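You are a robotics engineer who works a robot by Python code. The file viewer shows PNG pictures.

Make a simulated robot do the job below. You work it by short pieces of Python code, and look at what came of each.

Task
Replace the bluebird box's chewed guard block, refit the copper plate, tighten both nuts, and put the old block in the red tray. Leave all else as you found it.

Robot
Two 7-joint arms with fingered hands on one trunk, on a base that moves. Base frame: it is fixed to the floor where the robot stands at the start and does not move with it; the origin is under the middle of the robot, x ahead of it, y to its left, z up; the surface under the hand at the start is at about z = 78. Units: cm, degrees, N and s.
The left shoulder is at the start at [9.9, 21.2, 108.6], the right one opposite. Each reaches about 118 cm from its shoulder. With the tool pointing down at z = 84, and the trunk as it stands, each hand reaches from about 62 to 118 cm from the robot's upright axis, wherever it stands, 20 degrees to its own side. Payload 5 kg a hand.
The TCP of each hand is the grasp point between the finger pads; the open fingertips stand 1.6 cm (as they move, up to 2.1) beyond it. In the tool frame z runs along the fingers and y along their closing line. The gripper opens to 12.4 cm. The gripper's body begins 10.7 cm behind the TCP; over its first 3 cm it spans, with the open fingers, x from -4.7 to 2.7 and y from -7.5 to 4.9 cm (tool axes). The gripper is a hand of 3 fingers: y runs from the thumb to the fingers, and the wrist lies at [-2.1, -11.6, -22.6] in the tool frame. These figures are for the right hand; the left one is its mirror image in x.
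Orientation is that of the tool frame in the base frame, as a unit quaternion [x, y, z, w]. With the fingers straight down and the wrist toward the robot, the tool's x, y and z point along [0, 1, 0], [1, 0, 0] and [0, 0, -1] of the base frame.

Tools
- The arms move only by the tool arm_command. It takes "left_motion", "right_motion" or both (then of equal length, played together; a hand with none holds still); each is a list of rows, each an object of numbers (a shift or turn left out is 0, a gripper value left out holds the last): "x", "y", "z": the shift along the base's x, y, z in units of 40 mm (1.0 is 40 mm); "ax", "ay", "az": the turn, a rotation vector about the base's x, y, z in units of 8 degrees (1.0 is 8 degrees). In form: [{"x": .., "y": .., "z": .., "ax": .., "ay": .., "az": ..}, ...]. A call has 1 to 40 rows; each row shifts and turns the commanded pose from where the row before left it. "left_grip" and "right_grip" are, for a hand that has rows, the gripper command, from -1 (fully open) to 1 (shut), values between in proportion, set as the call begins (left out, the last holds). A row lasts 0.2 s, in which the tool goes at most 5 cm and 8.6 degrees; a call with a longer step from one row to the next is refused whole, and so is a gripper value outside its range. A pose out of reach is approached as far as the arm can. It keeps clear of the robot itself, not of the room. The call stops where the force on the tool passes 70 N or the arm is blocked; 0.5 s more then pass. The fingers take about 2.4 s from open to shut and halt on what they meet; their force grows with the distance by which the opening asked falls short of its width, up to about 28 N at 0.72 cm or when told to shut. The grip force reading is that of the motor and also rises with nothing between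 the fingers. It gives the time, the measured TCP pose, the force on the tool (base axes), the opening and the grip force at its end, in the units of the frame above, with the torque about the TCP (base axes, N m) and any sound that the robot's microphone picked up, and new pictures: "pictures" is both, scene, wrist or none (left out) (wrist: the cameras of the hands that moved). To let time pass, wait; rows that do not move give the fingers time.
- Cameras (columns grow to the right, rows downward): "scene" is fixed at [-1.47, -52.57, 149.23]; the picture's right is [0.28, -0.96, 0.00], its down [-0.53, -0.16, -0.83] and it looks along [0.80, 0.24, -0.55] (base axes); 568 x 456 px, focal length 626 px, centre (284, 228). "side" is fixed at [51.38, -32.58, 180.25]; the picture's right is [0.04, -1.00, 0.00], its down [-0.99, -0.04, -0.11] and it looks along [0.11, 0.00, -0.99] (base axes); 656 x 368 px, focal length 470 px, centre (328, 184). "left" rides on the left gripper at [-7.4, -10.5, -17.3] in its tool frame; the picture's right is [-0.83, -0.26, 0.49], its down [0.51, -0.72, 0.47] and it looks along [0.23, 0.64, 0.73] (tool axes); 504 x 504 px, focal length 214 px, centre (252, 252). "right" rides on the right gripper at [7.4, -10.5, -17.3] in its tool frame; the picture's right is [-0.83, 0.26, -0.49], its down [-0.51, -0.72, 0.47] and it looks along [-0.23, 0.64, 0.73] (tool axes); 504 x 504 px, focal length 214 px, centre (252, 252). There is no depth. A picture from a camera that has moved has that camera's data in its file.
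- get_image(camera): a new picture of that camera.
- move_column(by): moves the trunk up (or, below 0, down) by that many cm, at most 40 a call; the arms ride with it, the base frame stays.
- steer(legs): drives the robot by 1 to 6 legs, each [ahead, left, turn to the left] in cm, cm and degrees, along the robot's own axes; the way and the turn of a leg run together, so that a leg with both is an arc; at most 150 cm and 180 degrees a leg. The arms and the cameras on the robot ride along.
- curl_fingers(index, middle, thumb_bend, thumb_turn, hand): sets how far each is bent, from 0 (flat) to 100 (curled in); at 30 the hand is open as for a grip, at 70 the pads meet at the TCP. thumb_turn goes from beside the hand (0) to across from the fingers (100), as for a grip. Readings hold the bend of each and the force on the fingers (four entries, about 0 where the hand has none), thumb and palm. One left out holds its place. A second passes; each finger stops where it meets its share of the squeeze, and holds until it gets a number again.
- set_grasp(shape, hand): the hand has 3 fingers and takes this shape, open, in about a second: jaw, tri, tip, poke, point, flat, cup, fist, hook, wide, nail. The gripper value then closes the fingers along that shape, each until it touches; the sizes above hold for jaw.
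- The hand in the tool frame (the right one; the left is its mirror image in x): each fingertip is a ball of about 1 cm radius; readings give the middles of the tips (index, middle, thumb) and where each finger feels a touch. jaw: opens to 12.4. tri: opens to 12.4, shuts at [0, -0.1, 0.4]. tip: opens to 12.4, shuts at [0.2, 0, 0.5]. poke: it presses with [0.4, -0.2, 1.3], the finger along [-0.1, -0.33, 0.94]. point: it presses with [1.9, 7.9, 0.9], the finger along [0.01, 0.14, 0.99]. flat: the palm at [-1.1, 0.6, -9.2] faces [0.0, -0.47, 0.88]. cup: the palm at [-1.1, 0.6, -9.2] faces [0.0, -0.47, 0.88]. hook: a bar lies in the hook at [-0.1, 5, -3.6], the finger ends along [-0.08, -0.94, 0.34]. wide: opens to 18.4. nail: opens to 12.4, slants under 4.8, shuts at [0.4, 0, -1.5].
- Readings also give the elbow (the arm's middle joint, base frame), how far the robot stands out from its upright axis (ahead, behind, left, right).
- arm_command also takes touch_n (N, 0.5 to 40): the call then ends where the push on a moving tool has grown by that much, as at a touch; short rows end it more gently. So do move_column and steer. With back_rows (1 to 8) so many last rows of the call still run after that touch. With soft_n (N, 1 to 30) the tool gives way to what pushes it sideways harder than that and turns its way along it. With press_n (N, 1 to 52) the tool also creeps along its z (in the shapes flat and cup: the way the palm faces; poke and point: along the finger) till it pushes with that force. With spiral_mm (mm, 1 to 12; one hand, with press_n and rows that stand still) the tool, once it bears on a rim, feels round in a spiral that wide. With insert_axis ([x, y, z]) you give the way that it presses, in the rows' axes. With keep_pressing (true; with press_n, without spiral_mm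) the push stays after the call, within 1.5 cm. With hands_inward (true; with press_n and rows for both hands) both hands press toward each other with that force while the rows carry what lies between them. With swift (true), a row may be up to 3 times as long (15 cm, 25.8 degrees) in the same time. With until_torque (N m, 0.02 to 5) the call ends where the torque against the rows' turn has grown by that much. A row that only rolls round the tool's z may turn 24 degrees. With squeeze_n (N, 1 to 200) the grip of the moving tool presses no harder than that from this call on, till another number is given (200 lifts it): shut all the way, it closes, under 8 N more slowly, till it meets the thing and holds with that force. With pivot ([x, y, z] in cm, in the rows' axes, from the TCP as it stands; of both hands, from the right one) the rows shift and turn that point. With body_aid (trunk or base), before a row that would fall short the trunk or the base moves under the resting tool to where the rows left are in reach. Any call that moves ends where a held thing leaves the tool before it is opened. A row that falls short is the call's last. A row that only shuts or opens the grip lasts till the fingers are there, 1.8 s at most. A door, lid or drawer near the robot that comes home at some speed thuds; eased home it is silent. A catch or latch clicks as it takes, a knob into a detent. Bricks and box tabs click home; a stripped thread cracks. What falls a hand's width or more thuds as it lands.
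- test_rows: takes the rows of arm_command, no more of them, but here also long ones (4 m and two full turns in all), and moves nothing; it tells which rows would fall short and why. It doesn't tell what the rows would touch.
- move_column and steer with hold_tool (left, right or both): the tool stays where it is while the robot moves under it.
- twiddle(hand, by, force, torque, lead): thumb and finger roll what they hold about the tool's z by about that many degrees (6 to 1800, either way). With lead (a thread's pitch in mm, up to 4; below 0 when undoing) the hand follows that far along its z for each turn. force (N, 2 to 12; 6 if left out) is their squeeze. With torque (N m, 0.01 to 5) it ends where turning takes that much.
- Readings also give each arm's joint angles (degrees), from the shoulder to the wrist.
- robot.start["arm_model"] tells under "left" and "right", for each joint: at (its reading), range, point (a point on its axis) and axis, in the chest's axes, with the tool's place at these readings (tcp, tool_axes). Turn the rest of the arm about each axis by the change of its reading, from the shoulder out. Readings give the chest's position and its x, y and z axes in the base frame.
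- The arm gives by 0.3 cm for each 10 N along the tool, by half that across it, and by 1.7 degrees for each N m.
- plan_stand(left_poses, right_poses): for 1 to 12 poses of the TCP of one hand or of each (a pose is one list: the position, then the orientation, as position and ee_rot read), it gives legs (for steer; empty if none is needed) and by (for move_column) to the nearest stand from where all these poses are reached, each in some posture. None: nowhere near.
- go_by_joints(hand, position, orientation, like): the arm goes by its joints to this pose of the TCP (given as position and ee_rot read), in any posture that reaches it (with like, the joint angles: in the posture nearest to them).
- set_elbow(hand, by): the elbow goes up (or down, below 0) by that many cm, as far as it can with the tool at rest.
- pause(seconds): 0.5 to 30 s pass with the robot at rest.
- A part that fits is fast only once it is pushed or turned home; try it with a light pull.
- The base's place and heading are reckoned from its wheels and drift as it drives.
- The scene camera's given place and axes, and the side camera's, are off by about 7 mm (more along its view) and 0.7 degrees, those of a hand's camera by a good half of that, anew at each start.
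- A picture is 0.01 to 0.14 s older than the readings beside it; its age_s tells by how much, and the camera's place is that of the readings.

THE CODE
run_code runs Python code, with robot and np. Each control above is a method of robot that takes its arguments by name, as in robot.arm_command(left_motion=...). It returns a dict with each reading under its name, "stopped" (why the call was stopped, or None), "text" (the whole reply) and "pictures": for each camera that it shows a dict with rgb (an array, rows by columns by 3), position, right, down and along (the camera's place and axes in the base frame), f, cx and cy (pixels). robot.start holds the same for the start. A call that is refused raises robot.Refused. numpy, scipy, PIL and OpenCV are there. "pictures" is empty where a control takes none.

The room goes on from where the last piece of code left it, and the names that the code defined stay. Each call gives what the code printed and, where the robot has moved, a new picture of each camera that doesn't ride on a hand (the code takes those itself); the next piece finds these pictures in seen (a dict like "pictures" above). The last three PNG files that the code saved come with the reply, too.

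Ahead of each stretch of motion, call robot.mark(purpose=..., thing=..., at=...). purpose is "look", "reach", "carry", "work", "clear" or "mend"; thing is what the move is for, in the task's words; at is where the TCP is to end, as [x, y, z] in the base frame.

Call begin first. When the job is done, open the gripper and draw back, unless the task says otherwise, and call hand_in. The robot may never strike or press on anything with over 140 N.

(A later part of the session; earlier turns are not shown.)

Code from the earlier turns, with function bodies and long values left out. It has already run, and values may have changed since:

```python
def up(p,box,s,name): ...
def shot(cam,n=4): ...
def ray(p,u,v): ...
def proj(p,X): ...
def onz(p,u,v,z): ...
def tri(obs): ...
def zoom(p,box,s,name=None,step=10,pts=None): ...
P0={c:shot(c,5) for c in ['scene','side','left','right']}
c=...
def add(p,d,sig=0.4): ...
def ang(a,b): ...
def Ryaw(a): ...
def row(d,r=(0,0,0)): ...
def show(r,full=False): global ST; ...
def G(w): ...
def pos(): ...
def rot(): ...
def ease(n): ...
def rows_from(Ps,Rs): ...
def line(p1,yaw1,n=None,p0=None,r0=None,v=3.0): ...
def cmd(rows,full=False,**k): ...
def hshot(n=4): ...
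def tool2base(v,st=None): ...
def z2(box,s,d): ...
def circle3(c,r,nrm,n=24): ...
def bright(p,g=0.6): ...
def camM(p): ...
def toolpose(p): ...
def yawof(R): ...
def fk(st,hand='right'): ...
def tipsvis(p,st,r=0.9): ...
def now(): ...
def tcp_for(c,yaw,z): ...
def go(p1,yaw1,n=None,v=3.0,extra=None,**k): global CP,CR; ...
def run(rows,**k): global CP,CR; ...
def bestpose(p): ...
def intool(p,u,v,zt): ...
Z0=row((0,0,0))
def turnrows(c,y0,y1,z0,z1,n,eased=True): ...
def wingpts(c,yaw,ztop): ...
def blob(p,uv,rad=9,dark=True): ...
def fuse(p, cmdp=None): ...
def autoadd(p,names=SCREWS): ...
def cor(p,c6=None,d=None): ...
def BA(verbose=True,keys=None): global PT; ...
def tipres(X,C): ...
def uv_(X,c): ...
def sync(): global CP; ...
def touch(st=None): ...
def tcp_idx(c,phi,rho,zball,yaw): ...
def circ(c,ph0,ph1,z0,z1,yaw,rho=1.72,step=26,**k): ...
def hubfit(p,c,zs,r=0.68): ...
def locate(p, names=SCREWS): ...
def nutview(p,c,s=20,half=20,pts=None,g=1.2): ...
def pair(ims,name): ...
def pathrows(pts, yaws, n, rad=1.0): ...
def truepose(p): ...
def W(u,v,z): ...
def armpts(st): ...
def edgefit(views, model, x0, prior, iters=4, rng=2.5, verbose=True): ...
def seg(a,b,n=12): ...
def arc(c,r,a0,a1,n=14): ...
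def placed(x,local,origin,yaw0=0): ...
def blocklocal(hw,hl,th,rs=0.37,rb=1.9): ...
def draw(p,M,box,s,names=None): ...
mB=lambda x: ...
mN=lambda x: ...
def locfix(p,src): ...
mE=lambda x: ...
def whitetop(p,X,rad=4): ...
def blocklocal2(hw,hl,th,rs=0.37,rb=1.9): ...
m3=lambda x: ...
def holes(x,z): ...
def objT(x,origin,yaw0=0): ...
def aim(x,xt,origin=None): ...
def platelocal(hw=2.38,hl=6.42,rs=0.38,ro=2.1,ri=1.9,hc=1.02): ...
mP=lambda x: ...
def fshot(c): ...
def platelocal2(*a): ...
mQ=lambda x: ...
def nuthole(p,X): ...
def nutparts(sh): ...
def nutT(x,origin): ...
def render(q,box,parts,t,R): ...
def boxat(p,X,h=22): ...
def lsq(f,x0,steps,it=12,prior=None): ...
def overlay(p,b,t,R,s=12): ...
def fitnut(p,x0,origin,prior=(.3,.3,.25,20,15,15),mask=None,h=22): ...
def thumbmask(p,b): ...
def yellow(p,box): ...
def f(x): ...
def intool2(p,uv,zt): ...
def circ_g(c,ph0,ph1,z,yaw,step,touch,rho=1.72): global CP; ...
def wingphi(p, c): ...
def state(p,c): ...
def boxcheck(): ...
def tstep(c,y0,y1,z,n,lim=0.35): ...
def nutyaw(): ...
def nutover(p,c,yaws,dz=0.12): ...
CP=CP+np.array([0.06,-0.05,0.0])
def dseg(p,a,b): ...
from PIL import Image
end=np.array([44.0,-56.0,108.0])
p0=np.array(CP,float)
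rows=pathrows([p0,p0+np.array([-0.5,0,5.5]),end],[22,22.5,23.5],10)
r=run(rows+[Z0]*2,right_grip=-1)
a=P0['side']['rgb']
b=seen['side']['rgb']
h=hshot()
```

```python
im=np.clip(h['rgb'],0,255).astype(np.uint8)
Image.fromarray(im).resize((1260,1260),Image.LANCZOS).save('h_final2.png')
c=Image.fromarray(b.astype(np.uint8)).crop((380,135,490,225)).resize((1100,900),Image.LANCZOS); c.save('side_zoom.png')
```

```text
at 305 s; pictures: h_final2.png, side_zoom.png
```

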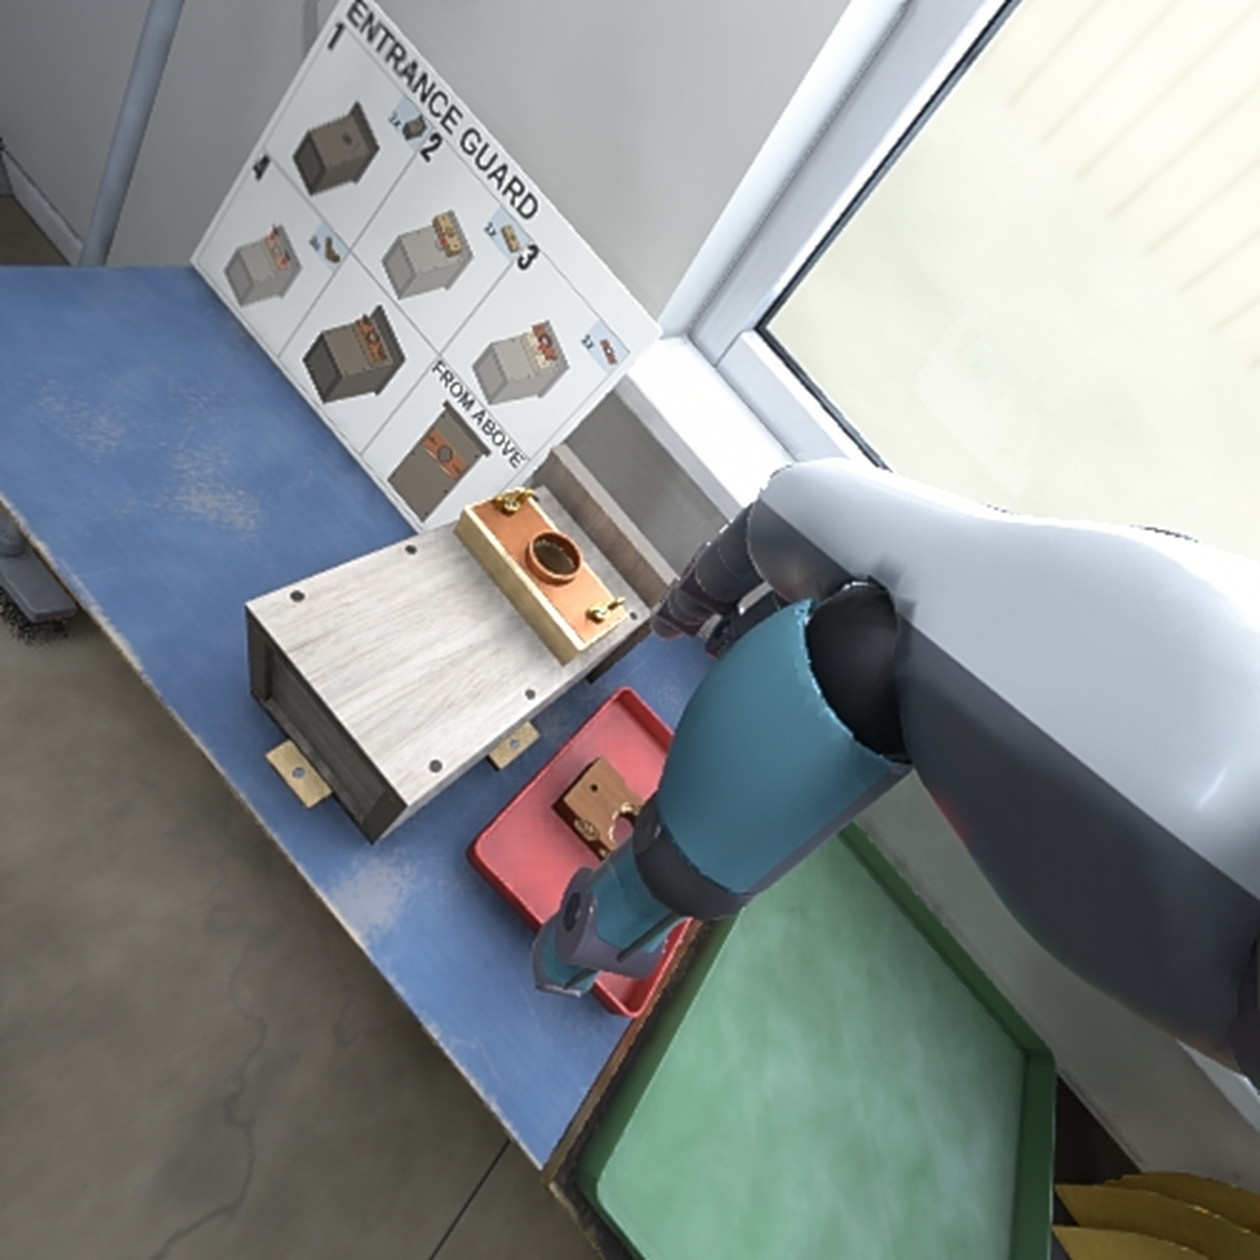

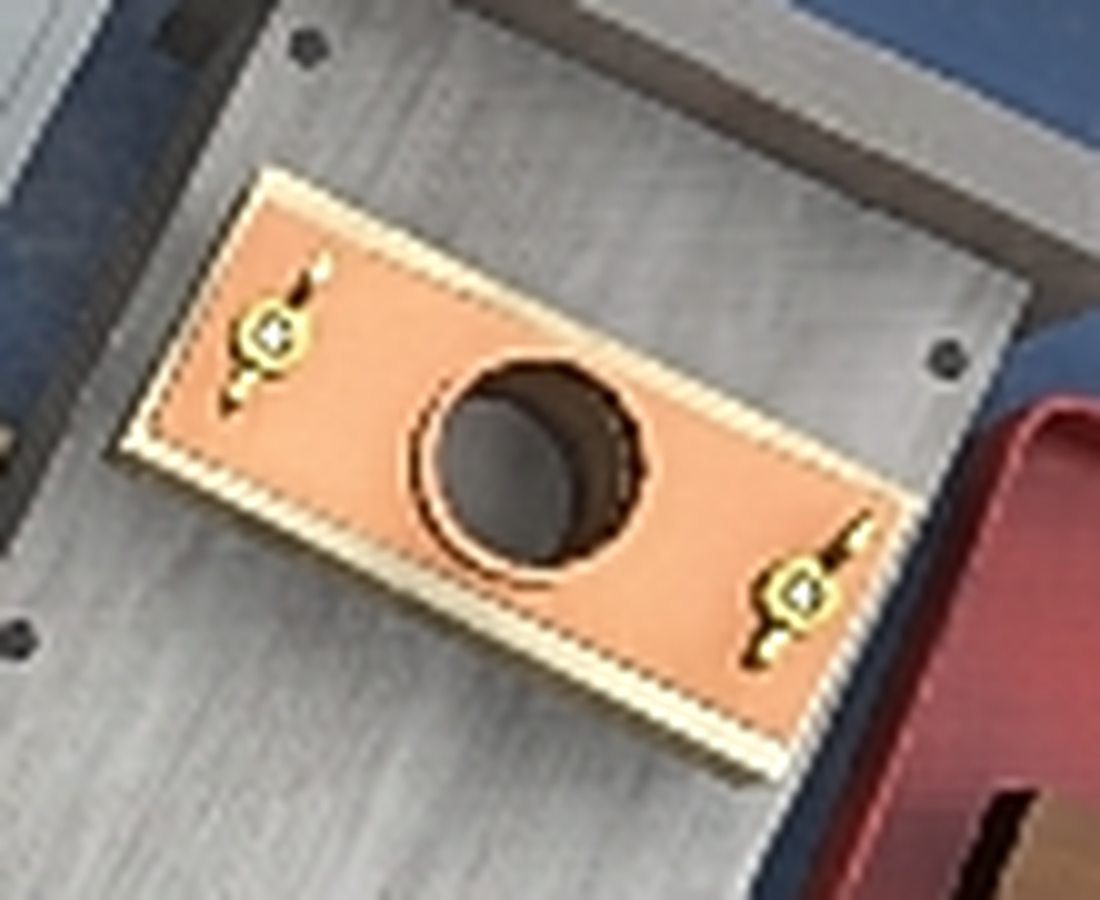

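Request:
hand_in()

```text
Handed in.
```

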